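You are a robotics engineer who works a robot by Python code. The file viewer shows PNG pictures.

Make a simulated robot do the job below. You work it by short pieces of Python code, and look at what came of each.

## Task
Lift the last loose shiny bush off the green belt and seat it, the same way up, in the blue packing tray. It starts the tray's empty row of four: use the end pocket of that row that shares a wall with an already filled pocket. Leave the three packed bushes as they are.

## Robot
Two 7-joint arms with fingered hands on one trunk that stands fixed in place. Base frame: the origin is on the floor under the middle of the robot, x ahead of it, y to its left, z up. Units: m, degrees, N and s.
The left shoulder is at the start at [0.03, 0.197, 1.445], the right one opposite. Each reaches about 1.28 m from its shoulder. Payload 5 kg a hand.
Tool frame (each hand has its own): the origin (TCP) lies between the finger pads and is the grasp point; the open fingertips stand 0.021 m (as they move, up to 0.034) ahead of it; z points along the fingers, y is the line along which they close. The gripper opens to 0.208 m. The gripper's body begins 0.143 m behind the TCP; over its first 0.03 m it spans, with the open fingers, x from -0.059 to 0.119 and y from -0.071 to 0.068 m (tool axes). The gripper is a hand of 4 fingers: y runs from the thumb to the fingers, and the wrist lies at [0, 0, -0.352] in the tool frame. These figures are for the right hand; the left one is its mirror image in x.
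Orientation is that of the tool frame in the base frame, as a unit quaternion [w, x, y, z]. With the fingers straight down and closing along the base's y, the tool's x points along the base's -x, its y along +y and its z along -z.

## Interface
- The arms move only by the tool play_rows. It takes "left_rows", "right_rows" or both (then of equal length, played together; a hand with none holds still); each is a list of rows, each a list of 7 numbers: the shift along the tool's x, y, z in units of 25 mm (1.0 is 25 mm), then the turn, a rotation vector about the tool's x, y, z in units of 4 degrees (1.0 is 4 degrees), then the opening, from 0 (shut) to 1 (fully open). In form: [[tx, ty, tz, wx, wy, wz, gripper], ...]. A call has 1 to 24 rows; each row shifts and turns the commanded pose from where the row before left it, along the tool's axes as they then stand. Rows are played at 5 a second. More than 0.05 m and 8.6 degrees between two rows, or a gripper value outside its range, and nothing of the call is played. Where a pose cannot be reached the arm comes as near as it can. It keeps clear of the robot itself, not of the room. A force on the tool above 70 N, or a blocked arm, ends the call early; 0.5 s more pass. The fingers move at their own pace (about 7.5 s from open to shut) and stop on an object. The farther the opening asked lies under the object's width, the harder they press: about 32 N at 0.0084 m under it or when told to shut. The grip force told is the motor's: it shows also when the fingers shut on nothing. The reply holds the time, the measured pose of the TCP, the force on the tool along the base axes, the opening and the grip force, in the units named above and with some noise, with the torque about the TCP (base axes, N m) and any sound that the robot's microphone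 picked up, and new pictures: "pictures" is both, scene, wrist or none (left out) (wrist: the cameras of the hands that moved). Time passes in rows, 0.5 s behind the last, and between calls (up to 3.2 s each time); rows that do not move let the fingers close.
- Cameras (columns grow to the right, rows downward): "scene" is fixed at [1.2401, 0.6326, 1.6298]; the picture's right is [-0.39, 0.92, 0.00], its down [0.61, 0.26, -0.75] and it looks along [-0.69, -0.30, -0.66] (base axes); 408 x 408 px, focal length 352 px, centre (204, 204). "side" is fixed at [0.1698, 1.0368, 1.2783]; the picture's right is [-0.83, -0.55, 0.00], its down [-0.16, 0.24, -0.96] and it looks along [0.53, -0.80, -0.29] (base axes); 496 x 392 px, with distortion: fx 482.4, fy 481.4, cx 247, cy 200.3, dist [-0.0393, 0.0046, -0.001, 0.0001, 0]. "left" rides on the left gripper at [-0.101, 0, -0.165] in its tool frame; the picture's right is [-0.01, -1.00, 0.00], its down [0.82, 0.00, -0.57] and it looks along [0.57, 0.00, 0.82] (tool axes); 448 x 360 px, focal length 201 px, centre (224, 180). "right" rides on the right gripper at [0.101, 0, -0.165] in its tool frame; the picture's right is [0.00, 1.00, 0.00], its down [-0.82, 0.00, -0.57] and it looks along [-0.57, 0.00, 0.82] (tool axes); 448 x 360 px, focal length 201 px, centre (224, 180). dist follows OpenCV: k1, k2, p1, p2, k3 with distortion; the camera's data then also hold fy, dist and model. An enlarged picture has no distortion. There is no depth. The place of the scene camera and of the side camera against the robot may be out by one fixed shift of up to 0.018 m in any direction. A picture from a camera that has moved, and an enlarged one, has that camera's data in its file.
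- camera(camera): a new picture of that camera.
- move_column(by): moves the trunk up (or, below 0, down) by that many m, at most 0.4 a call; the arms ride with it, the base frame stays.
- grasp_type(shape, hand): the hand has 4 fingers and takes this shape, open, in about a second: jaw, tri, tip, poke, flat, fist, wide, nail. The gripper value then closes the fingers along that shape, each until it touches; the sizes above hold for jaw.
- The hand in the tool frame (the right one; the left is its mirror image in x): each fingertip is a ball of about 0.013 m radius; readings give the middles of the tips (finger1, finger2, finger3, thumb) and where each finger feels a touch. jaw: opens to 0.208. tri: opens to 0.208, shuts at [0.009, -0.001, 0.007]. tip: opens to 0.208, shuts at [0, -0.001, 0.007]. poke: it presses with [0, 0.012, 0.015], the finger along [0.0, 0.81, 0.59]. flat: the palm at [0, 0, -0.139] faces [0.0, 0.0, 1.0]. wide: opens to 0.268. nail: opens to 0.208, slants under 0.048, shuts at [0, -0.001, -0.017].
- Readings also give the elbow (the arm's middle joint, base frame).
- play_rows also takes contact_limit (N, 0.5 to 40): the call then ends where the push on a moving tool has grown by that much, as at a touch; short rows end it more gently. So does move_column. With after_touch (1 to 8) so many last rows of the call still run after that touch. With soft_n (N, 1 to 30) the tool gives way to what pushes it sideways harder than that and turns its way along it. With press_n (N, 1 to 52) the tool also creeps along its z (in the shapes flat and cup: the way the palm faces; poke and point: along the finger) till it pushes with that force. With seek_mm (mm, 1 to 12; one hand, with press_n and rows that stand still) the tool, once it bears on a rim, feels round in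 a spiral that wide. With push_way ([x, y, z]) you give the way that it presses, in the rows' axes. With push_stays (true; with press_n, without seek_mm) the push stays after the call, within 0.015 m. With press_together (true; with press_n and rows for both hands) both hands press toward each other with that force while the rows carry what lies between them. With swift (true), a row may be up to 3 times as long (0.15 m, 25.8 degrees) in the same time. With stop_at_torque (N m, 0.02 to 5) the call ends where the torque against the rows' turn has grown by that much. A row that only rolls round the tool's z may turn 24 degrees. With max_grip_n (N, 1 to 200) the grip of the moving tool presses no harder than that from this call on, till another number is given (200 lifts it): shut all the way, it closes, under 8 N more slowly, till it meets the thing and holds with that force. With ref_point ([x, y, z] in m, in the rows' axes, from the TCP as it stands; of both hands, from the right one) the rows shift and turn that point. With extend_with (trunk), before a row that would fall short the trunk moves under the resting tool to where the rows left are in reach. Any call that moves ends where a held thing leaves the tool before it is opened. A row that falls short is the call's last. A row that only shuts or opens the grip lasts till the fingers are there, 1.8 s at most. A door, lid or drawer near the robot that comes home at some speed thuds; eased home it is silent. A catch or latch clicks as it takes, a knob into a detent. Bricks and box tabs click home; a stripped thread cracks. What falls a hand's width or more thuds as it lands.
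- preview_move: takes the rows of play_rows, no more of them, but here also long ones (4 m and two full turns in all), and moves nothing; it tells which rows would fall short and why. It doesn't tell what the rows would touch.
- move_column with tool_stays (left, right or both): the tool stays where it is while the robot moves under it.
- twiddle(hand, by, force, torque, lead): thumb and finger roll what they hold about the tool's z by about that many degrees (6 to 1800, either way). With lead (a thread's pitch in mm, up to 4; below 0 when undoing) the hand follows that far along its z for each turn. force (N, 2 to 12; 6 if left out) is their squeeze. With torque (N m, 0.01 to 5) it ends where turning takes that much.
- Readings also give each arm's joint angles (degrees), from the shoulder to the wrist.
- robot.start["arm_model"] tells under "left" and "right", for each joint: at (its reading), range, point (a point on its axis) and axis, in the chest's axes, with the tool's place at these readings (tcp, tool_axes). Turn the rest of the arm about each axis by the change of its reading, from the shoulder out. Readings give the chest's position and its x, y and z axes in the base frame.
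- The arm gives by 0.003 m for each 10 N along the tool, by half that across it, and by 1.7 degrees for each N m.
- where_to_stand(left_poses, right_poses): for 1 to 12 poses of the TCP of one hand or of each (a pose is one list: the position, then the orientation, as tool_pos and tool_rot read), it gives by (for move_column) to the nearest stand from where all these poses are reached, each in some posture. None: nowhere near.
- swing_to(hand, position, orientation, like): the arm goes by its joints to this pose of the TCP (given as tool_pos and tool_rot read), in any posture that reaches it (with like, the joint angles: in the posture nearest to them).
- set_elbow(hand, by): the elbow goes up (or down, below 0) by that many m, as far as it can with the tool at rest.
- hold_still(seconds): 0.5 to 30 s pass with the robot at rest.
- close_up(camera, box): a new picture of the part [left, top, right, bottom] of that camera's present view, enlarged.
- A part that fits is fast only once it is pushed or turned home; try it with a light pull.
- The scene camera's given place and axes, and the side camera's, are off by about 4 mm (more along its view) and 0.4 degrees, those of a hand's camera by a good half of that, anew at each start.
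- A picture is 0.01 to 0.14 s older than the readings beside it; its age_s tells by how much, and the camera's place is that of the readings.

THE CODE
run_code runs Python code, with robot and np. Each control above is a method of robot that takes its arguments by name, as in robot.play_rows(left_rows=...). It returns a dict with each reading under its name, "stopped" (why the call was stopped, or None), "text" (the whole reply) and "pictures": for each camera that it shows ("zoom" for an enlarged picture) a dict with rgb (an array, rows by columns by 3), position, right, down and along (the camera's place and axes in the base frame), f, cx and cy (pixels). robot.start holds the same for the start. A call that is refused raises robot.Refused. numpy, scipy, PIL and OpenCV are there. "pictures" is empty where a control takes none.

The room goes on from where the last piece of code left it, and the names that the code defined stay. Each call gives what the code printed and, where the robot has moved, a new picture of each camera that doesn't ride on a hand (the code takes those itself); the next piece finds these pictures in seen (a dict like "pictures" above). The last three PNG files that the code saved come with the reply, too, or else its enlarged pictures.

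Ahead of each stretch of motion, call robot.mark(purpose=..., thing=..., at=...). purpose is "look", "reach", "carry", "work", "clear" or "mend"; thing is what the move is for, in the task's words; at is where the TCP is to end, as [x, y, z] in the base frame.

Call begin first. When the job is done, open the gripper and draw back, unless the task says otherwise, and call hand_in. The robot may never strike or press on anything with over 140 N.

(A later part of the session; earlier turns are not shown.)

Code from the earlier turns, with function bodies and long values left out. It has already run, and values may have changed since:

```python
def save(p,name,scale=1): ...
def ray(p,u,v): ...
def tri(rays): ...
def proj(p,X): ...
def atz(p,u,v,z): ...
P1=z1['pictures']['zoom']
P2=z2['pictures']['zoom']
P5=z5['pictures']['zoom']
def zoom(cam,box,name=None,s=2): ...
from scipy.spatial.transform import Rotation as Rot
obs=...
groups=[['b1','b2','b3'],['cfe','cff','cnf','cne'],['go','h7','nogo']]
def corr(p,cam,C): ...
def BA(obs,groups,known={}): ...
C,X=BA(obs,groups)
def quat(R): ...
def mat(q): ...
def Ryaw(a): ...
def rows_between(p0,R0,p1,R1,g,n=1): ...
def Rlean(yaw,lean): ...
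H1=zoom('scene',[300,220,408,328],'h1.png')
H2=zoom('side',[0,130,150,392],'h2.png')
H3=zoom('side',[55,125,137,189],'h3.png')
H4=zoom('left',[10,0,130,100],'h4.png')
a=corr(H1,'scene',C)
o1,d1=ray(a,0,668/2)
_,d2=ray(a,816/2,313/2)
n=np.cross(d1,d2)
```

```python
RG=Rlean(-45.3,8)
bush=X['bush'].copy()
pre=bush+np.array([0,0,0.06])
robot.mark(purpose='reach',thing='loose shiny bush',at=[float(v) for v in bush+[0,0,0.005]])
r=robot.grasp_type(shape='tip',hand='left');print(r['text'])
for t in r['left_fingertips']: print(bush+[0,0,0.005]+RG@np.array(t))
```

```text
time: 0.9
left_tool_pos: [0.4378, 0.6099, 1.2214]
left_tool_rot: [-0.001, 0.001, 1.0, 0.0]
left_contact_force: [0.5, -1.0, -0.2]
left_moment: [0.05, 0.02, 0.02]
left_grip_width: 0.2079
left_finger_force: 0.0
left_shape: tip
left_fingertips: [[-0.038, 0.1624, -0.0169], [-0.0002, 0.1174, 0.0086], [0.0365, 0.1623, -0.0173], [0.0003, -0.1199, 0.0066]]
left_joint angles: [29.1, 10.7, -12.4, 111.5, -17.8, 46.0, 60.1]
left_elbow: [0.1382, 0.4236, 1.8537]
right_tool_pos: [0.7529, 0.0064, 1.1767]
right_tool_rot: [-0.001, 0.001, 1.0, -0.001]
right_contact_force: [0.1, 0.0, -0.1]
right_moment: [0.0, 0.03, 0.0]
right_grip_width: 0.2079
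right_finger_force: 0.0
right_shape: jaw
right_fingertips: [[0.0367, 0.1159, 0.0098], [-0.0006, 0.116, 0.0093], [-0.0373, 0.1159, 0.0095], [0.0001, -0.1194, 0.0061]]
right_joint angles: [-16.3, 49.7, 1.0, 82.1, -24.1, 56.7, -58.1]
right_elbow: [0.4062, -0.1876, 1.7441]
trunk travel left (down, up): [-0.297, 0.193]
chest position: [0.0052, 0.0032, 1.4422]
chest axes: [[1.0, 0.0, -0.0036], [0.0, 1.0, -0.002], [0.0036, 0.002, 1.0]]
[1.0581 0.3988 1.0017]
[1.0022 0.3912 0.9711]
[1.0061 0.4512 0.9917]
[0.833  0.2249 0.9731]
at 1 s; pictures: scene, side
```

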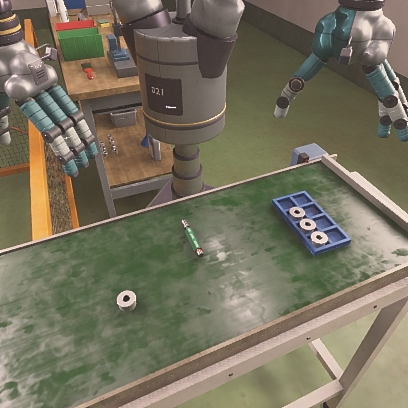

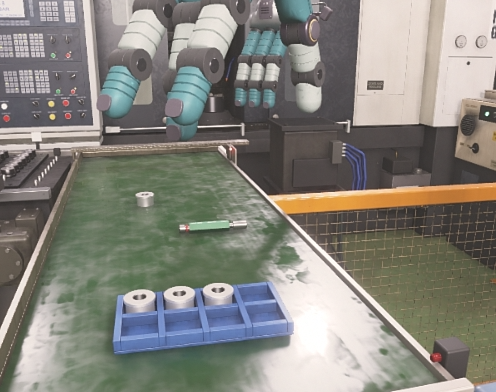

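```python
def Rl(yaw,ly,lx): return Ryaw(yaw)@Rot.from_euler('y',-ly,degrees=True).as_matrix()@Rot.from_euler('x',-lx,degrees=True).as_matrix()
RG=Rl(-45.3,5,2.7);print(RG)
for t in r['left_fingertips']: print(bush+[0,0,0.005]+RG@np.array(t))
assert RG[2,1]>0
def pose(r): return np.array(r['left_tool_pos']),mat(r['left_tool_rot'])
def bez(P,t):
    P=[np.array(p,float) for p in P]
    while len(P)>1: P=[a+(b-a)*t for a,b in zip(P[:-1],P[1:])]
    return P[0]
def curve_rows(P,R0,R1,g,n,arc=True):
    ts=np.linspace(0,1,400);pts=np.array([bez(P,t) for t in ts]);L=np.r_[0,np.cumsum(np.linalg.norm(np.diff(pts,axis=0),axis=1))]
    rv=Rot.from_matrix(R0.T@R1).as_rotvec();p=np.array(P[0],float);R=R0;rows=[]
    for i in range(1,n+1):
        u=i/n;s=3*u*u-2*u**3
        pn=bez(P,np.interp(s*L[-1],L,ts) if arc else s);Rn=R0@Rot.from_rotvec(rv*s).as_matrix()
        rows.append([*map(float,R.T@(pn-p)/.025),*map(float,np.degrees(Rot.from_matrix(R.T@Rn).as_rotvec())/4),float(g)]);p,R=pn,Rn
    return rows
p0,R0=pose(r)
pre=bush+[0,0,0.055]
rows=curve_rows([p0,pre+[-0.03,0.02,0.15],pre],R0,RG,0.064/0.208,24)
print(np.abs(np.array(rows)).max(0))
pv=robot.preview_move(left_rows=rows);print(pv['text'])
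assert 'every row is in reach' in pv['text']
r=robot.play_rows(left_rows=rows,pictures='wrist');print(r['text'])
save(r['pictures']['left'],'l.png',2)
```

```text
[[-0.7007  0.7071  0.0947]
 [ 0.7081  0.7055 -0.0287]
 [-0.0872  0.0469 -0.9951]]
[1.0577 0.3978 1.0074]
[1.0018 0.3921 0.9766]
[1.0054 0.4505 1.0013]
[0.8334 0.2251 0.9674]
[1.4735 0.5123 0.7467 0.0098 0.0921 0.702  0.3077]
every row is in reach
left fingertips at the last pose, as now bent (base frame): [[1.057, 0.398, 1.061], [1.001, 0.392, 1.03], [1.005, 0.45, 1.055], [0.834, 0.224, 1.02]]
time: 6.3
left_tool_pos: [0.9193, 0.31, 1.0287]
left_tool_rot: [0.049, 0.382, 0.923, 0.005]
left_contact_force: [-0.1, -0.7, 0.8]
left_moment: [0.01, 0.02, -0.04]
left_grip_width: 0.0632
left_finger_force: 0.2
left_shape: tip
left_fingertips: [[-0.0365, 0.1551, -0.0107], [-0.0003, 0.0452, 0.0081], [0.0374, 0.16, -0.0161], [0.0, -0.0466, 0.0062]]
left_joint angles: [9.9, 65.1, 2.0, 53.7, -23.6, 54.5, 47.6]
left_elbow: [0.4744, 0.3218, 1.5699]
right_tool_pos: [0.7531, 0.0065, 1.1766]
right_tool_rot: [-0.001, 0.001, 1.0, -0.001]
right_contact_force: [-0.3, 0.0, -1.0]
right_moment: [0.01, 0.01, 0.01]
right_grip_width: 0.2079
right_finger_force: 0.1
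right_shape: jaw
right_fingertips: [[0.0367, 0.1159, 0.0098], [-0.0006, 0.116, 0.0093], [-0.0373, 0.1159, 0.0095], [0.0001, -0.1194, 0.0061]]
right_joint angles: [-16.5, 49.5, 1.0, 82.4, -24.2, 56.6, -57.8]
right_elbow: [0.4035, -0.1876, 1.743]
left joints allow a turn about the tool's z of: [230.0, -140.0]
trunk travel left (down, up): [-0.297, 0.193]
chest position: [0.0076, 0.0025, 1.443]
chest axes: [[1.0, -0.0001, -0.0052], [0.0, 1.0, -0.0011], [0.0052, 0.0011, 1.0]]
at 6 s; pictures: scene, side, l.png
```

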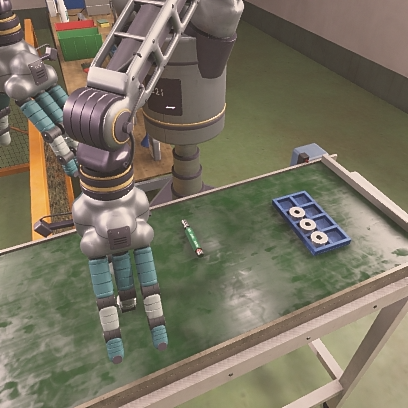

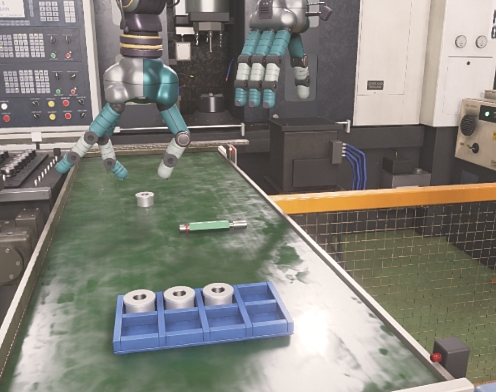

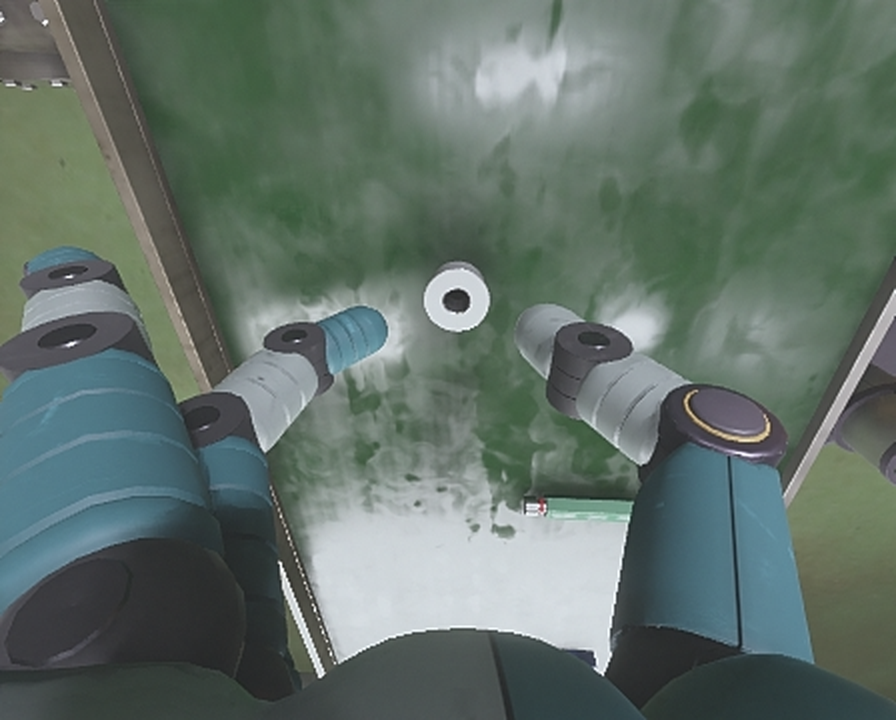

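```python
A1=zoom('left',[164,108,284,204],'a1.png')
A2=zoom('side',[98,146,190,218],'a2.png')
A3=zoom('left',[250,225,325,285],'a3.png')
pc,Rc=pose(r)
for t in r['left_fingertips']:
    w=pc+Rc@np.array(t);print(w,2*proj(corr(A1,'left',C),w),2*proj(corr(A2,'side',C),w))
print(2*proj(corr(A1,'left',C),bush),A1['f'],A2['f'])
print({k:v for k,v in A1.items() if k!='rgb'})
```

```text
[1.0532 0.3944 1.0497] [-939.8358  226.7147] [-310.1442  154.9529]
[0.9521 0.3416 1.0228] [121.2328 426.7646] [249.8842 298.9088]
[1.0042 0.4501 1.0489] [-721.5167  752.4716] [-394.2632  242.1109]
[0.8871 0.2768 1.0204] [803.1879 439.3419] [714.223  288.9695]
[478.5296 315.3997] 751.0 2585.9
{'position': array([0.9769, 0.2431, 1.2026]), 'right': array([-0.7006, -0.7119, -0.0478]), 'down': array([-0.6341,  0.5906,  0.4991]), 'along': array([-0.3271,  0.3799, -0.8652]), 'f': 751.0, 'cx': 224.0, 'cy': 269.6, 'age_s': 0.023}
at 6 s; pictures: a1.png, a2.png, a3.png
```

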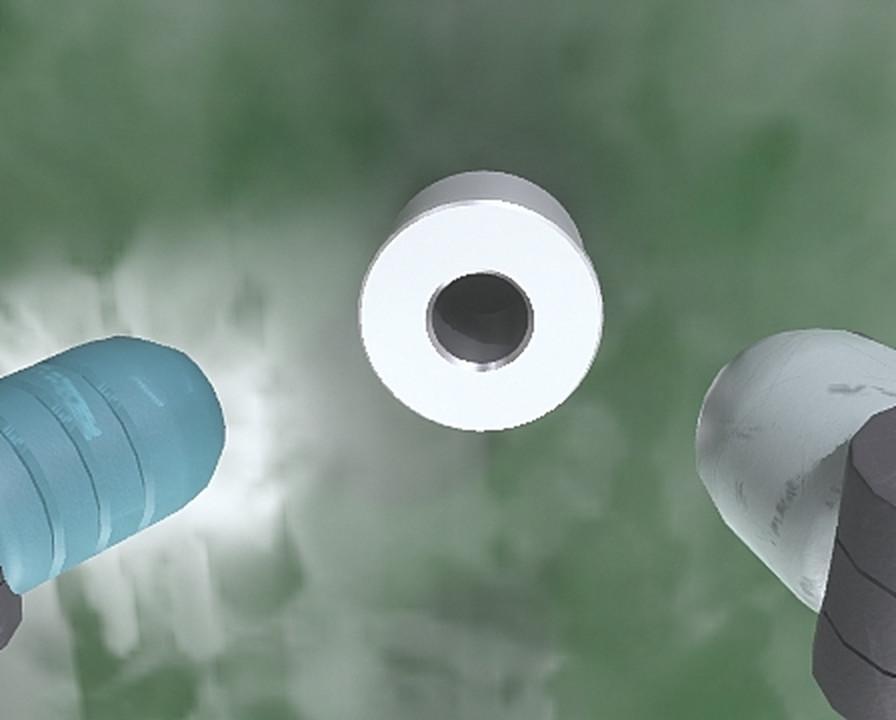

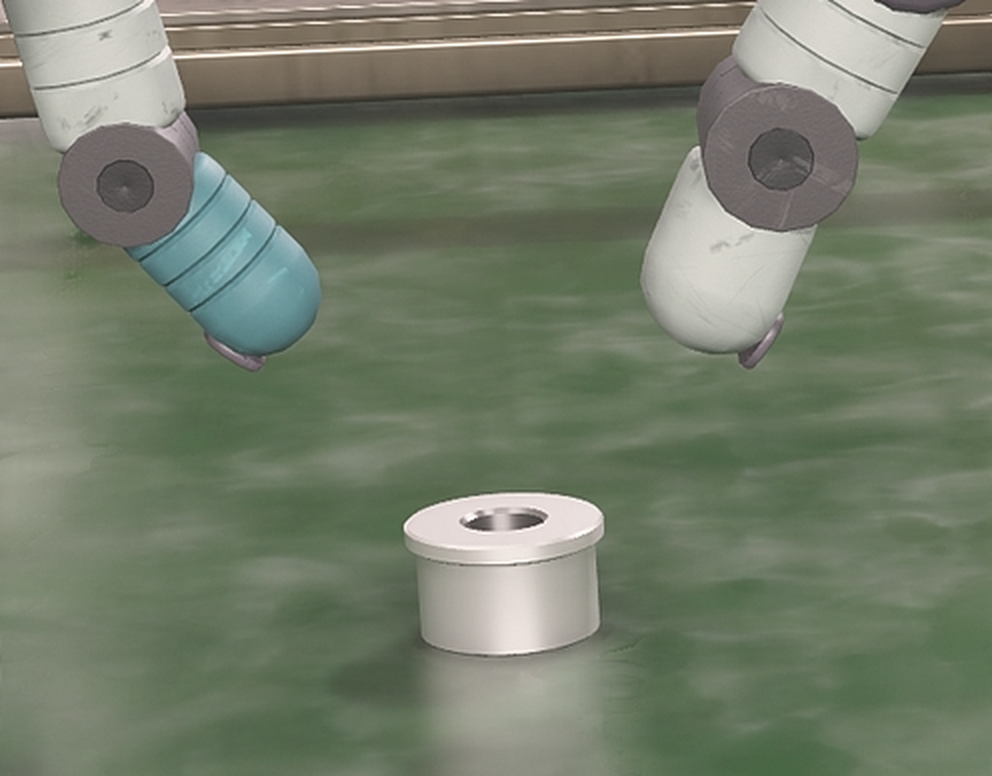

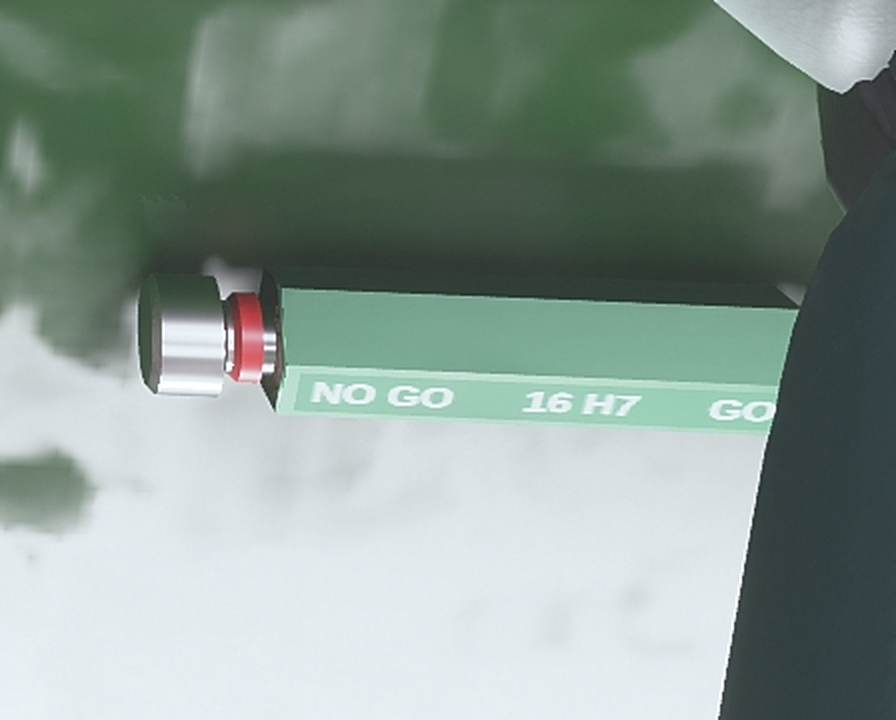

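```python
obs['bush'].append(('left',A1,480.5,320))
obs['nogo'].append(('left',A3,382,395));obs['h7'].append(('left',A3,582,404));obs['go'].append(('left',A3,743,411))
obs['f2']=[('left',A1,123,437),('side',A2,257,291)]
obs['th']=[('left',A1,815,447),('side',A2,714,282)]
ft=np.array(r['left_fingertips'])
known={'f2':(pc+Rc@ft[1],0.0005),'th':(pc+Rc@ft[3],0.0005)}
C,X=BA(obs,groups,known)
zt=np.mean([X[n][2] for n in groups[1]])
for nm,p,c,uv in [('left',P5,'left',[(125,216),(213,87),(323,211),(235,332)]),('side',P2,'side',[(79,493),(89,399),(262,383),(265,476)])]:
    q=np.array([atz(corr(p,c,C),u/2,v/2,zt) for u,v in uv]);print(nm,q.mean(0),np.linalg.norm(q-np.roll(q,1,0),axis=1))
a=corr(A1,'left',C);print('flange dia',np.linalg.norm(atz(a,359/2,316/2,X['bush'][2]-.001)-atz(a,604/2,316/2,X['bush'][2]-.001)))
print(np.degrees(Rot.from_matrix(RG.T@Rc).as_rotvec()),pc-pre)
```

```text
cost 7.9438807838611
scene [-0.0002  0.0014 -0.0017 -0.005  -0.0031  0.0014]
side [ 0.0015  0.0005 -0.0005  0.0021  0.001   0.002 ]
left [-0.0007 -0.0016  0.      0.0009 -0.0009  0.0014]
right [-0.0001 -0.0009 -0.0007  0.0013  0.0001 -0.0013]
shift [-0.0001 -0.0016 -0.0107]
bush [0.918  0.3104 0.9732] [0.0006 0.0006 0.0007]
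b1 [0.5807 0.657  0.9756] [0.0009 0.0008 0.0012]
b2 [0.5452 0.6218 0.9757] [0.0008 0.0007 0.0012]
b3 [0.5099 0.5866 0.9756] [0.0008 0.0007 0.0012]
cfe [0.5454 0.7328 0.9656] [0.001  0.0009 0.0012]
cff [0.622  0.6559 0.9655] [0.001  0.0008 0.0012]
cnf [0.4747 0.5111 0.9655] [0.0008 0.0007 0.0012]
cne [0.3988 0.5874 0.9656] [0.0009 0.0008 0.0012]
go [0.6775 0.3455 0.9667] [0.0006 0.0006 0.0007]
h7 [0.6936 0.3615 0.9668] [0.0006 0.0006 0.0007]
nogo [0.7135 0.3813 0.9668] [0.0006 0.0006 0.0007]
f2 [0.9519 0.3415 1.0229] [0.0004 0.0004 0.0004]
th [0.8871 0.2769 1.0204] [0.0004 0.0004 0.0004]
left [0.5447 0.6922 0.9656] [0.0409 0.0421 0.04   0.0426]
side [0.545  0.6926 0.9656] [0.0415 0.0413 0.0413 0.0419]
flange dia 0.03981424356259253
[-0.003   0.0415 -0.2148] [ 0.0015  0.0004 -0.0009]
at 6 s; pictures: none, as the robot has not moved
```

```python
bush=X['bush'].copy();pocket=np.array([0.5449,0.6924,zt])
RG=Rl(-45.3,5,1.9)
pg=bush+[0,0,-0.0012]-RG@np.array([0,0.0003,0.0072]);print(pg)
robot.mark(purpose='reach',thing='loose shiny bush',at=[float(v) for v in pg])
rows=curve_rows([pc,pg],Rc,RG,0.052/0.208,6)
r=robot.play_rows(left_rows=rows)
def show(r):
    print('stopped',r['stopped']);print('\n'.join(l for l in r['text'].split('\n') if not l.startswith(('right','chest','trunk'))))
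show(r)
A1=zoom('left',[164,118,284,214],'a1.png')
A2=zoom('side',[103,160,185,224],'a2.png')
A3=zoom('side',[30,150,130,230],'a3.png')
pc,Rc=pose(r)
for t in r['left_fingertips']: print(pc+Rc@np.array(t))
```

```text
[0.9172 0.3104 0.9792]
stopped None
time: 8.8
left_tool_pos: [0.918, 0.3109, 0.9839]
left_tool_rot: [0.049, 0.385, 0.921, -0.001]
left_contact_force: [-0.1, -0.4, 0.3]
left_moment: [0.03, -0.01, -0.01]
left_grip_width: 0.0525
left_finger_force: 0.1
left_shape: tip
left_fingertips: [[-0.0371, 0.1563, -0.0117], [0.0002, 0.0385, 0.0077], [0.0373, 0.164, -0.0201], [0.0001, -0.0409, 0.0051]]
left_joint angles: [11.2, 68.6, 2.0, 52.3, -23.2, 52.5, 46.2]
left_elbow: [0.4821, 0.3249, 1.5416]
left joints allow a turn about the tool's z of: [230.0, -140.0]
[1.0538 0.3949 1.0045]
[0.9459 0.3378 0.9776]
[1.0066 0.4535 1.0064]
[0.8893 0.282  0.9773]
at 9 s; pictures: scene, side, a1.png, a2.png, a3.png
```

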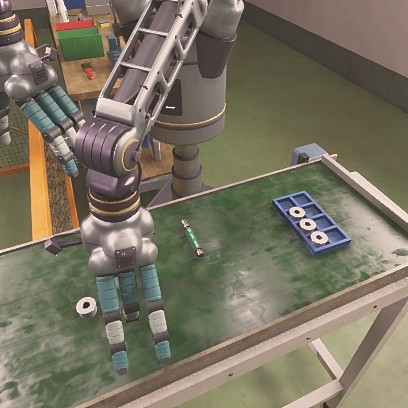

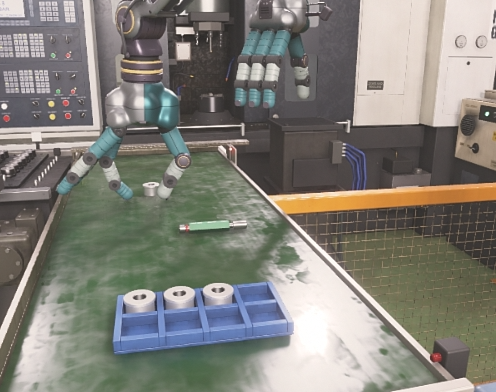

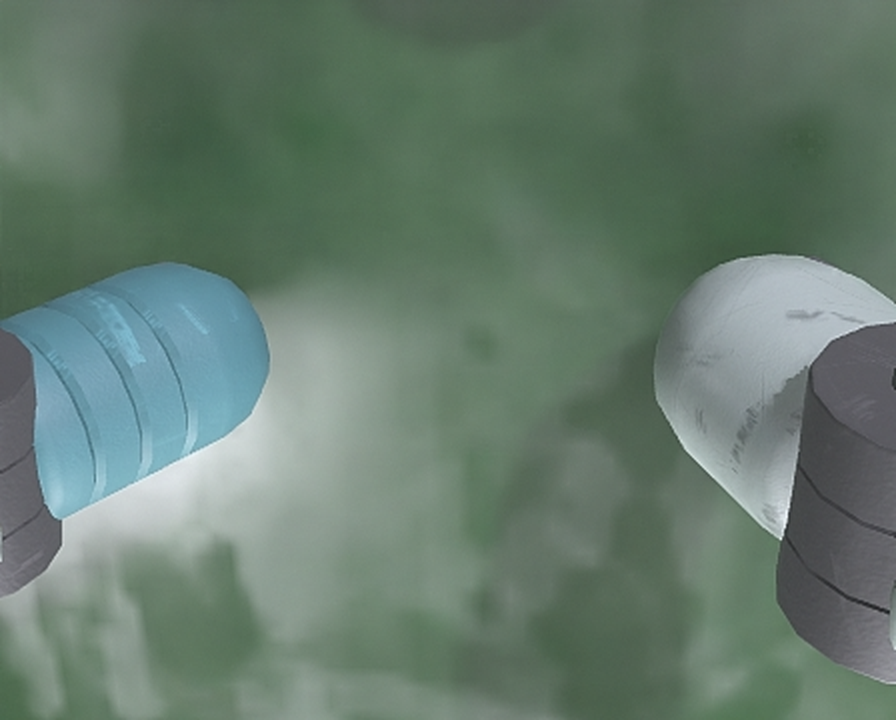

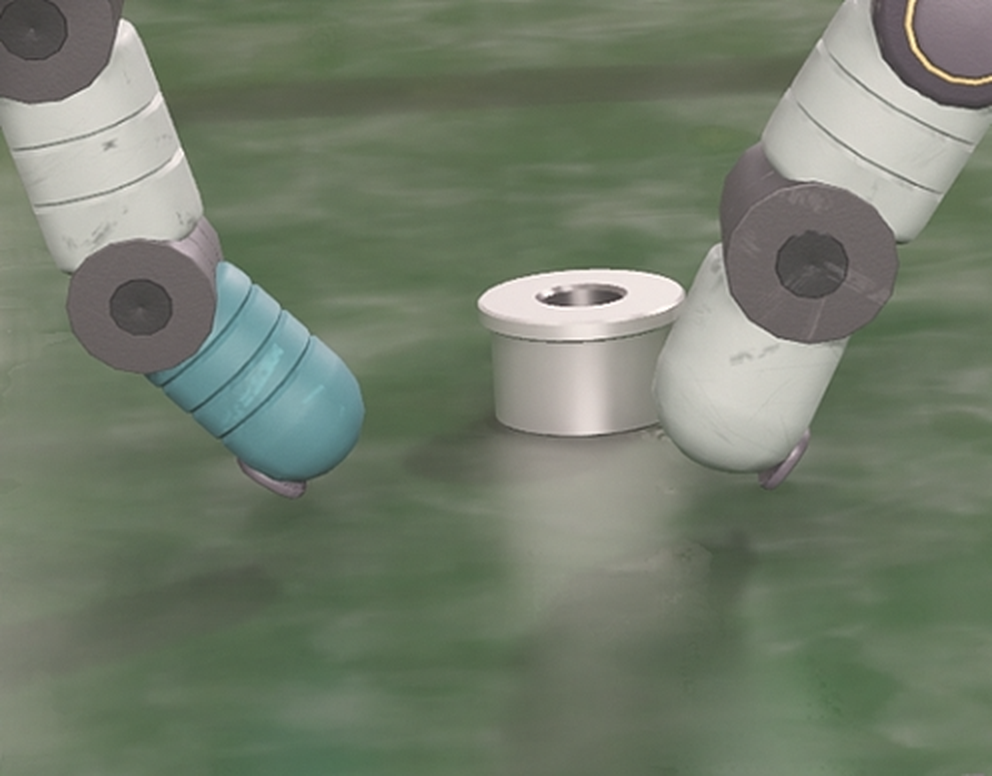

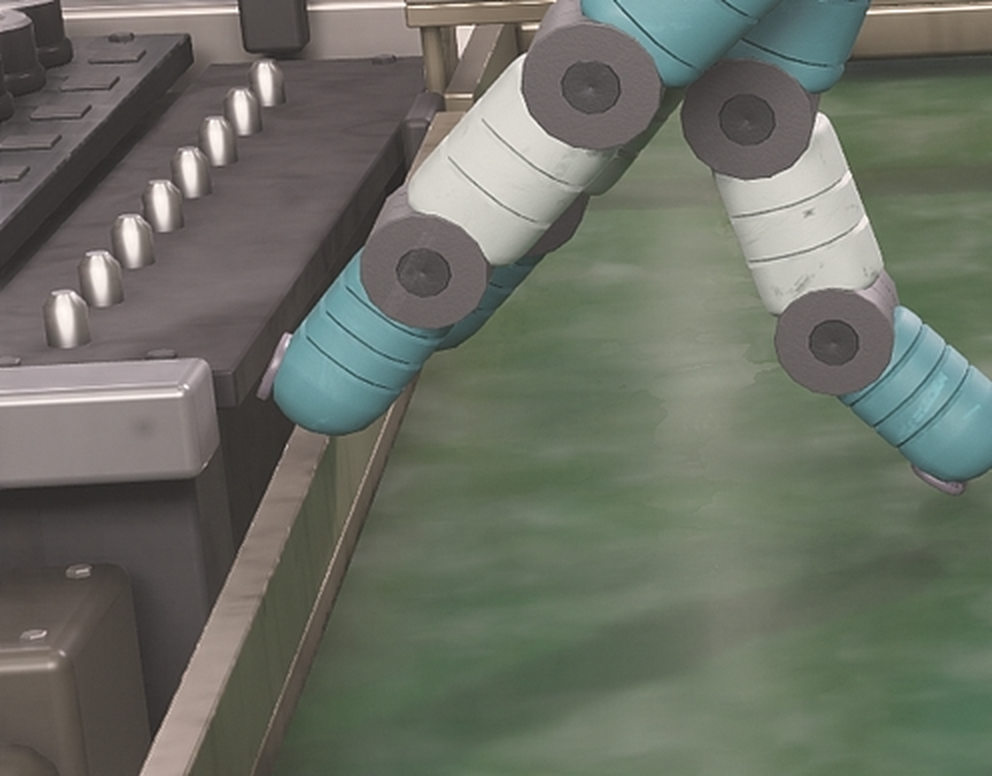

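```python
c=robot.camera(camera='left');print(c['text']);save(c['pictures']['left'],'l.png',2)
B1=zoom('left',[164,50,284,146],'b1.png')
B2=zoom('scene',[53,273,121,341],'b2.png')
B3=zoom('side',[103,160,185,224])
print({k:v for k,v in B1.items() if k!='rgb'});print({k:v for k,v in A1.items() if k!='rgb'})
print(np.abs(B3['rgb'].astype(float)-A2['rgb']).mean())
```

```text
taken
{'position': array([0.9732, 0.2447, 1.1559]), 'right': array([-0.7071, -0.7063, -0.0351]), 'down': array([-0.6272,  0.6033,  0.4925]), 'along': array([-0.3266,  0.3702, -0.8696]), 'f': 751.0, 'cx': 224.0, 'cy': 486.1, 'age_s': 0.035}
{'position': array([0.9732, 0.2447, 1.1559]), 'right': array([-0.7071, -0.7063, -0.0351]), 'down': array([-0.6272,  0.6033,  0.4925]), 'along': array([-0.3266,  0.3702, -0.8696]), 'f': 751.0, 'cx': 224.0, 'cy': 232.3, 'age_s': 0.035}
0.8248808336104645
at 9 s; pictures: l.png, b1.png, b2.png
```

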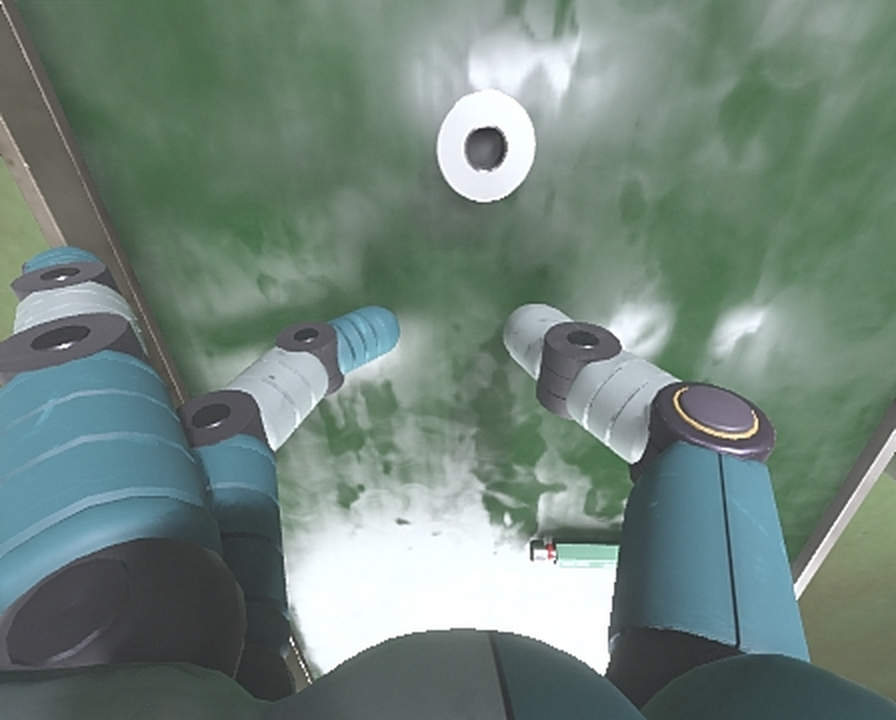

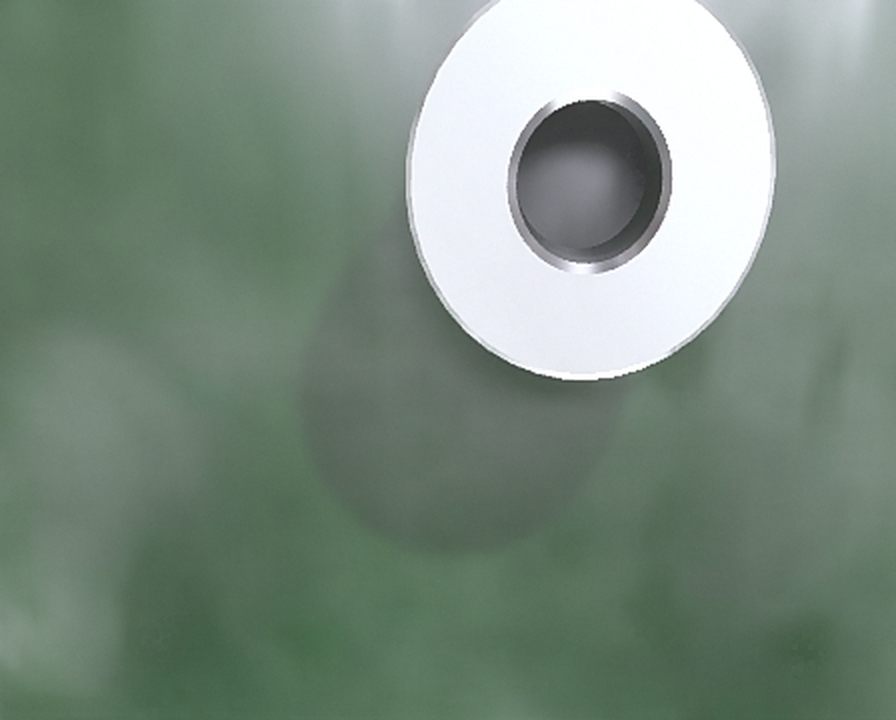

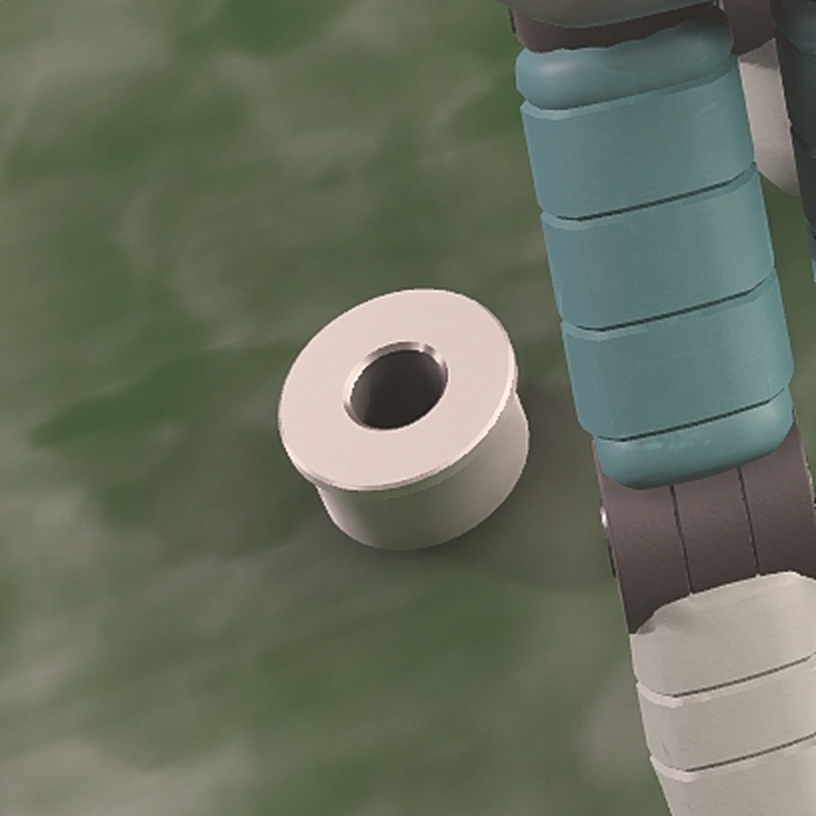

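```python
rs=[ray(corr(B1,'left',C),589.5/2,181.5/2),ray(corr(B2,'scene',C),396/2,386/2),ray(corr(A2,'side',C),582/2,296/2)]
b2,e=tri(rs);print(b2,e,b2-bush)
print(atz(corr(B1,'left',C),589.5/2,181.5/2,bush[2]))
print(r['chest position'],r['chest axes'],r['trunk travel left (down, up)'],r['right_tool_pos'])
# tool pose from the hand camera's pose
s=robot.start;ps,Rs=pose(s);cam0=s['pictures']['left']
camT=Rs.T@(cam0['position']-ps);camR=Rs.T@np.stack([cam0['right'],cam0['down'],cam0['along']],1)
def tool_from_cam(p):
    R=Rot.from_matrix(np.stack([p['right'],p['down'],p['along']],1)@camR.T).as_matrix();return p['position']-R@camT,R
print(tool_from_cam(B1)[0],pc)
ft=np.array(r['left_fingertips'])
for t in ft[[1,3]]: print(2*proj(corr(A2,'side',C),pc+Rc@t))
for ly in (5,8,10,12,15):
    R=Rl(-45.3,ly,1.9);p=b2+[0,0,-0.0012]-R@np.array([0,0,0.0065])
    w=p-0.352*R[:,2]
    print(ly,np.linalg.norm(w-[0.032,0.197,1.445]),robot.preview_move(left_rows=curve_rows([pc,p],Rc,R,0.27,8))['text'])
```

```text
[0.965  0.2419 0.9733] [0.0003, 0.0002, 0.0002] [ 0.047  -0.0684  0.0001]
[0.9647 0.242  0.9732]
[0.0074, 0.0024, 1.443] [[1.0, 0.0, -0.0051], [0.0, 1.0, -0.001], [0.0051, 0.001, 1.0]] [-0.297, 0.193] [0.7521, 0.007, 1.1769]
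[0.9164 0.3099 0.984 ] [0.918  0.3109 0.9839]
[282.8939 402.3194]
[727.2766 379.9242]
5 0.9118826014440662 every row is in reach
left fingertips at the last pose, as now bent (base frame): [[1.097, 0.325, 0.997], [0.99, 0.268, 0.971], [1.051, 0.384, 0.999], [0.934, 0.212, 0.971]]
8 0.9001479342575303 every row is in reach
left fingertips at the last pose, as now bent (base frame): [[1.097, 0.326, 0.999], [0.991, 0.268, 0.97], [1.05, 0.384, 0.997], [0.934, 0.212, 0.971]]
10 0.8925765558762054 every row is in reach
left fingertips at the last pose, as now bent (base frame): [[1.096, 0.327, 1.0], [0.991, 0.268, 0.971], [1.049, 0.385, 0.996], [0.934, 0.212, 0.971]]
12 0.8852235590311732 every row is in reach
left fingertips at the last pose, as now bent (base frame): [[1.095, 0.328, 1.001], [0.991, 0.268, 0.971], [1.049, 0.386, 0.994], [0.934, 0.212, 0.971]]
15 0.8746353513234884 every row is in reach
left fingertips at the last pose, as now bent (base frame): [[1.094, 0.329, 1.003], [0.991, 0.268, 0.97], [1.048, 0.387, 0.992], [0.934, 0.212, 0.971]]
at 9 s; pictures: scene, side
```

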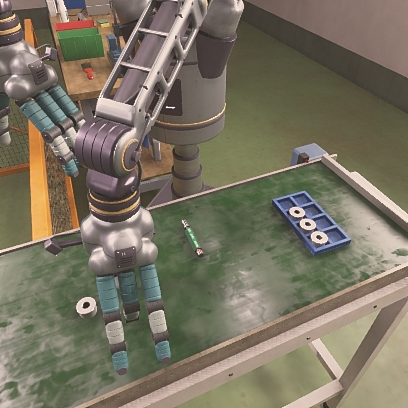

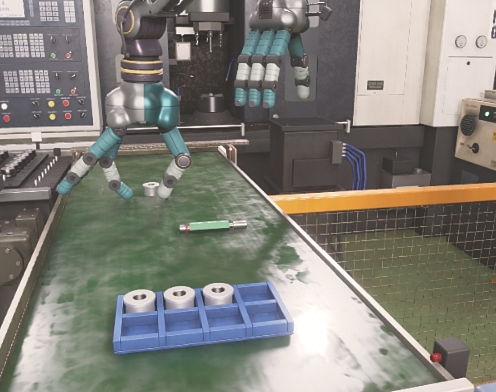

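```python
bush=np.array([0.9648,0.2420,0.9732])
pn,Rn=tool_from_cam(B1)
ptrue=np.array([0.9168,0.3101,0.9818])   # hand camera pose and fingertips as seen by the side camera
RG=Rl(-45.3,10,1.9)
pg=bush+[0,0,-0.0012]-RG@np.array([0,-0.0002,0.0064]);print(pg)
d=pg-ptrue;ey=RG[:,1]*[1,1,0];ey/=np.linalg.norm(ey);dy=(d@ey)*ey;dx=d-dy
Pts=[ptrue,ptrue+dy+0.25*dx,ptrue+dy+0.5*dx,pg]
cl_=[[np.linalg.norm((bez(Pts,t)+RG@ft[i]-bush)[:2])-0.02-rad for t in np.linspace(0,1,50)] for i,rad in((1,.0133),(3,.0153))]
print('clearance',np.min(cl_,1))
assert np.min(cl_)>0.004
robot.mark(purpose='reach',thing='loose shiny bush',at=[float(v) for v in pg])
r=robot.play_rows(left_rows=curve_rows(Pts,Rc,RG,0.052/0.208,9));show(r)
A1=zoom('left',[164,118,284,214],'a1.png')
A2=zoom('side',[110,156,192,220],'a2.png')
pc,Rc=pose(r);print(tool_from_cam(A1)[0])
for t in r['left_fingertips']: w=pc+Rc@np.array(t);print(w,2*proj(corr(A1,'left',C),w),2*proj(corr(A2,'side',C),w))
```

```text
[0.964  0.2428 0.9783]
clearance [0.0054 0.0054]
stopped None
time: 11.1
left_tool_pos: [0.963, 0.2409, 0.9785]
left_tool_rot: [0.084, 0.384, 0.919, -0.018]
left_contact_force: [-0.1, -0.5, 0.2]
left_moment: [0.03, -0.04, -0.03]
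left_grip_width: 0.0526
left_finger_force: 0.0
left_shape: tip
left_fingertips: [[-0.0369, 0.1549, -0.0119], [0.0002, 0.0385, 0.0077], [0.0373, 0.164, -0.0201], [0.0001, -0.0409, 0.0051]]
left_joint angles: [9.3, 74.4, 5.6, 43.4, -22.9, 53.8, 47.2]
left_elbow: [0.4952, 0.2955, 1.5026]
left joints allow a turn about the tool's z of: [230.0, -140.0]
[0.9636 0.241  0.9798]
[1.0967 0.3252 1.0013] [-969.9406  166.5147] [-304.8637  202.4606]
[0.9913 0.2674 0.9721] [170.2132 370.5851] [307.7318 359.2906]
[1.0507 0.3846 0.9972] [-786.6726  718.1002] [-404.2478  320.4757]
[0.9346 0.2117 0.9722] [770.1036 382.3315] [719.4094 338.1123]
at 11 s; pictures: scene, side, a1.png, a2.png
```

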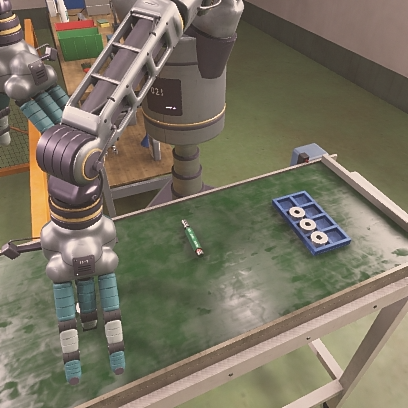

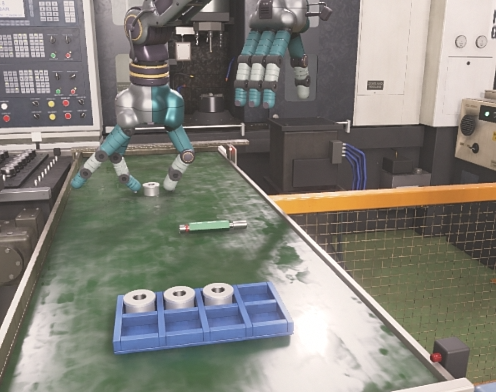

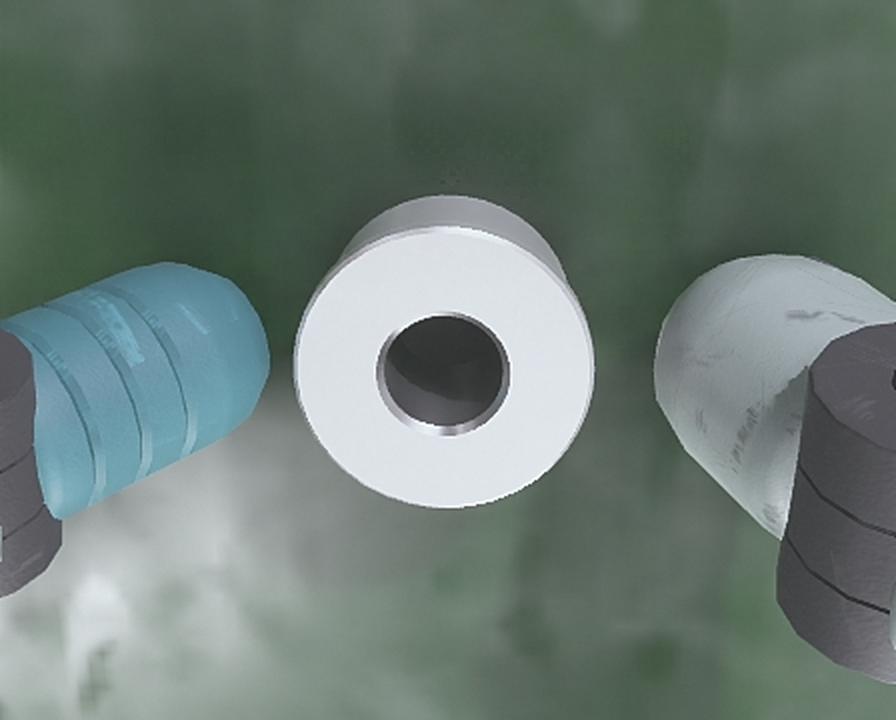

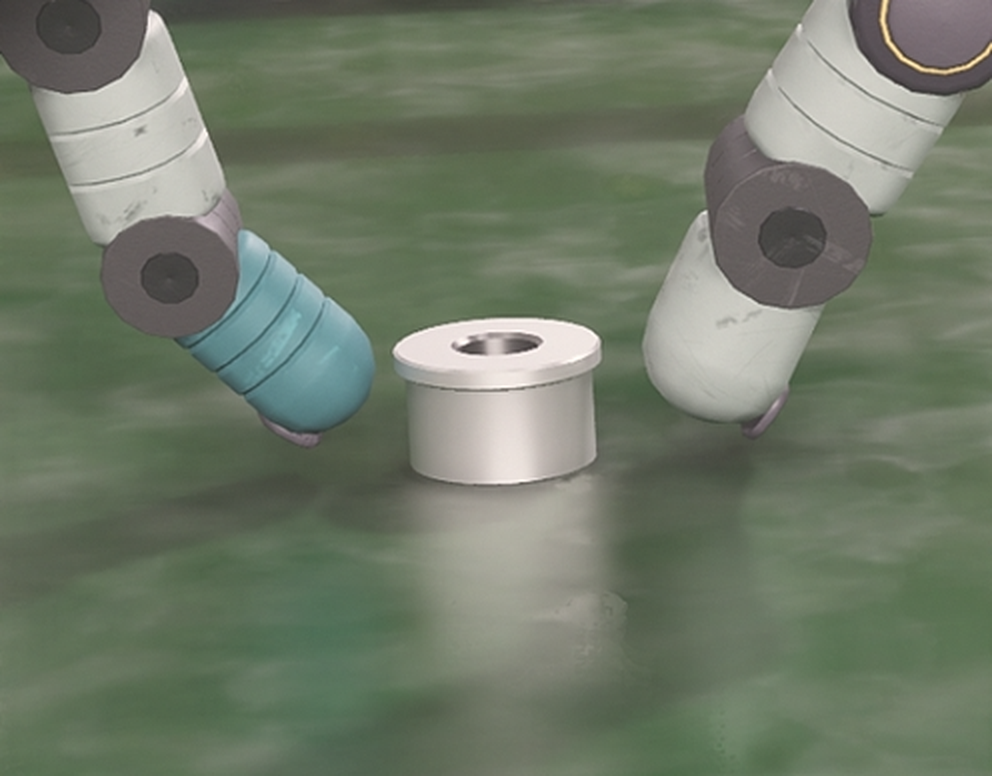

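```python
dv=Rc.T@(0.0022*ey+np.array([0,0,0.0008]))
rows=[[*map(float,dv/.025),0,0,0,0.0]]+[[0,0,0,0,0,0,0.0]]*4
r=robot.play_rows(left_rows=rows,max_grip_n=12);show(r)
A1=zoom('left',[164,118,284,214],'a1.png')
A2=zoom('side',[110,156,192,220],'a2.png')
pc,Rc=pose(r)
for t in r['left_fingertips']: w=pc+Rc@np.array(t);print(w,2*proj(corr(A1,'left',C),w),2*proj(corr(A2,'side',C),w))
```

```text
stopped None
time: 12.6
left_tool_pos: [0.9653, 0.2439, 0.9787]
left_tool_rot: [0.085, 0.385, 0.919, -0.019]
left_contact_force: [0.1, -1.3, 0.9]
left_mean force: [-0.07, 0.1, 0.1]
left_moment: [-0.02, -0.03, 0.03]
left_grip_width: 0.0383
left_finger_force: 12.2
left_shape: tip
left_fingertips: [[-0.0378, 0.1449, -0.0045], [0.0, 0.0304, 0.0073], [0.0369, 0.151, -0.0096], [-0.0006, -0.0334, 0.0049]]
left_touch: [-, [0.0024, 0.0204, 0.0075], -, [-0.0023, -0.0212, 0.0057]]
left_joint angles: [9.4, 74.5, 5.8, 42.8, -22.8, 54.1, 46.9]
left_elbow: [0.4973, 0.2962, 1.4999]
left joints allow a turn about the tool's z of: [230.0, -140.0]
[1.0937 0.3196 0.994 ] [-846.9097  119.6349] [-267.6424  235.0092]
[0.9879 0.2645 0.9724] [219.4226 362.0438] [330.5173 356.7837]
[1.0458 0.377  0.9865] [-652.5795  651.1342] [-346.4945  371.706 ]
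[0.9427 0.2195 0.973 ] [703.3654 370.4537] [661.6629 337.1028]
at 13 s; pictures: scene, side, a1.png, a2.png
```

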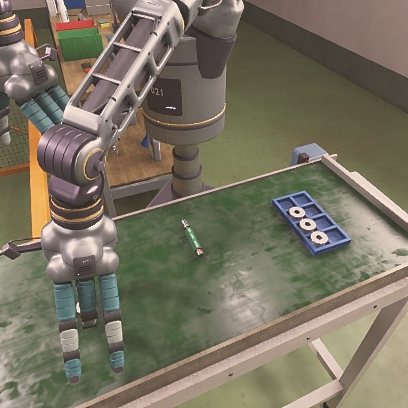

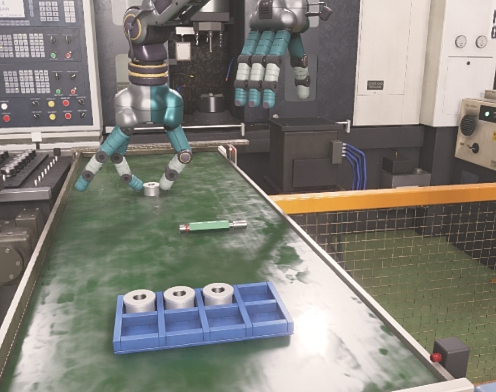

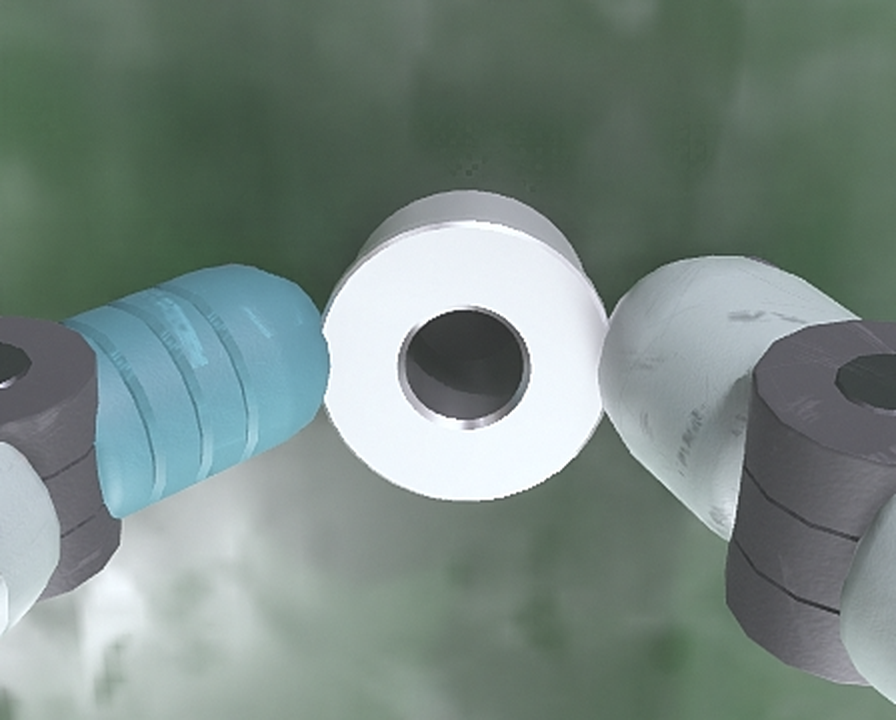

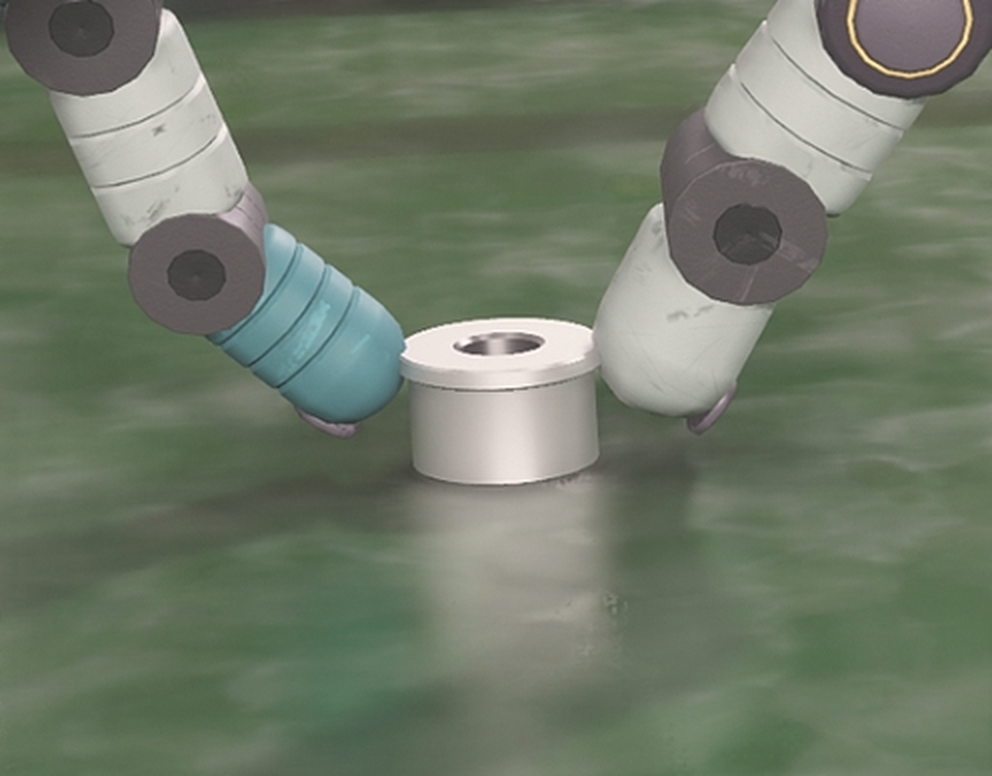

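```python
pn,Rn=tool_from_cam(A1)
bt=Rn.T@(atz(corr(A1,'left',C),464/2,367/2,bush[2])-pn);print('bush top in tool',bt,pn)
upT=Rc.T@np.array([0,0,1.])
bt=np.array([0.0,-0.0005,0.0056])
T1=zoom('scene',[262,175,362,275]);print('tray picture change',np.abs(T1['rgb'].astype(float)-P1['rgb']).mean())
RP=Rl(-45.3,10,2.6)
ppre=np.array([pocket[0],pocket[1],zt+0.024+0.018])-RP@bt
pend=np.array([pocket[0],pocket[1],zt+0.014])-RP@bt
Pts=[pc,pc+[0,0,0.13],ppre+[0,0,0.12],ppre]
for t in np.linspace(0,1,21):
    q=bez(Pts,t)
    if t>.7: print(q,'to b1',round(np.linalg.norm((q-X['b1'])[:2]),3),'bottom over b1',round(q[2]-0.030-X['b1'][2],3))
rows=curve_rows(Pts,Rc,RP,0.0,24);print(np.linalg.norm(np.array(rows)[:,:3],axis=1).max())
pv=robot.preview_move(left_rows=rows);print(pv['text']);assert 'every row is in reach' in pv['text']
robot.mark(purpose='carry',thing='loose shiny bush',at=[float(v) for v in pend])
r=robot.play_rows(left_rows=rows);show(r)
A1=zoom('left',[154,98,294,210],'a1.png')
A2=zoom('side',[80,250,210,360],'a2.png')
A3=zoom('scene',[290,180,380,270],'a3.png')
pc,Rc=pose(r);print(ppre,tool_from_cam(A1)[0])
```

```text
bush top in tool [-0.001  -0.0011  0.0072] [0.964  0.2437 0.9802]
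tray picture change 5.4299568275022425
[0.6353 0.5962 1.0831] to b1 0.082 bottom over b1 0.078
[0.6102 0.6231 1.0766] to b1 0.045 bottom over b1 0.071
[0.5882 0.6465 1.0681] to b1 0.013 bottom over b1 0.062
[0.57   0.666  1.0575] to b1 0.014 bottom over b1 0.052
[0.5562 0.6807 1.0448] to b1 0.034 bottom over b1 0.039
[0.5474 0.69   1.03  ] to b1 0.047 bottom over b1 0.024
[0.5444 0.6933 1.0131] to b1 0.051 bottom over b1 0.008
1.6994527119756184
every row is in reach
left fingertips at the last pose, as now bent (base frame): [[0.667, 0.768, 1.031], [0.563, 0.711, 1.007], [0.619, 0.825, 1.023], [0.519, 0.667, 1.007]]
stopped None
time: 17.7
left_tool_pos: [0.5402, 0.69, 1.014]
left_tool_rot: [0.088, 0.377, 0.922, -0.015]
left_contact_force: [-0.2, -0.1, -2.4]
left_moment: [-0.04, 0.03, 0.02]
left_grip_width: 0.0377
left_finger_force: 12.4
left_shape: tip
left_fingertips: [[-0.0382, 0.1243, 0.0057], [0.0, 0.0304, 0.0073], [0.0373, 0.1242, 0.0063], [-0.0006, -0.0334, 0.0049]]
left_touch: [-, [0.0022, 0.0201, 0.0065], -, [-0.0017, -0.0209, 0.0056]]
left_joint angles: [56.3, 37.2, 10.4, 93.3, -16.3, 33.9, 7.3]
left_elbow: [0.2159, 0.5657, 1.6861]
left joints allow a turn about the tool's z of: [210.0, -220.0]
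[0.5444 0.6933 1.0131] [0.5382 0.6901 1.0157]
at 18 s; pictures: scene, side, a1.png, a2.png, a3.png
```

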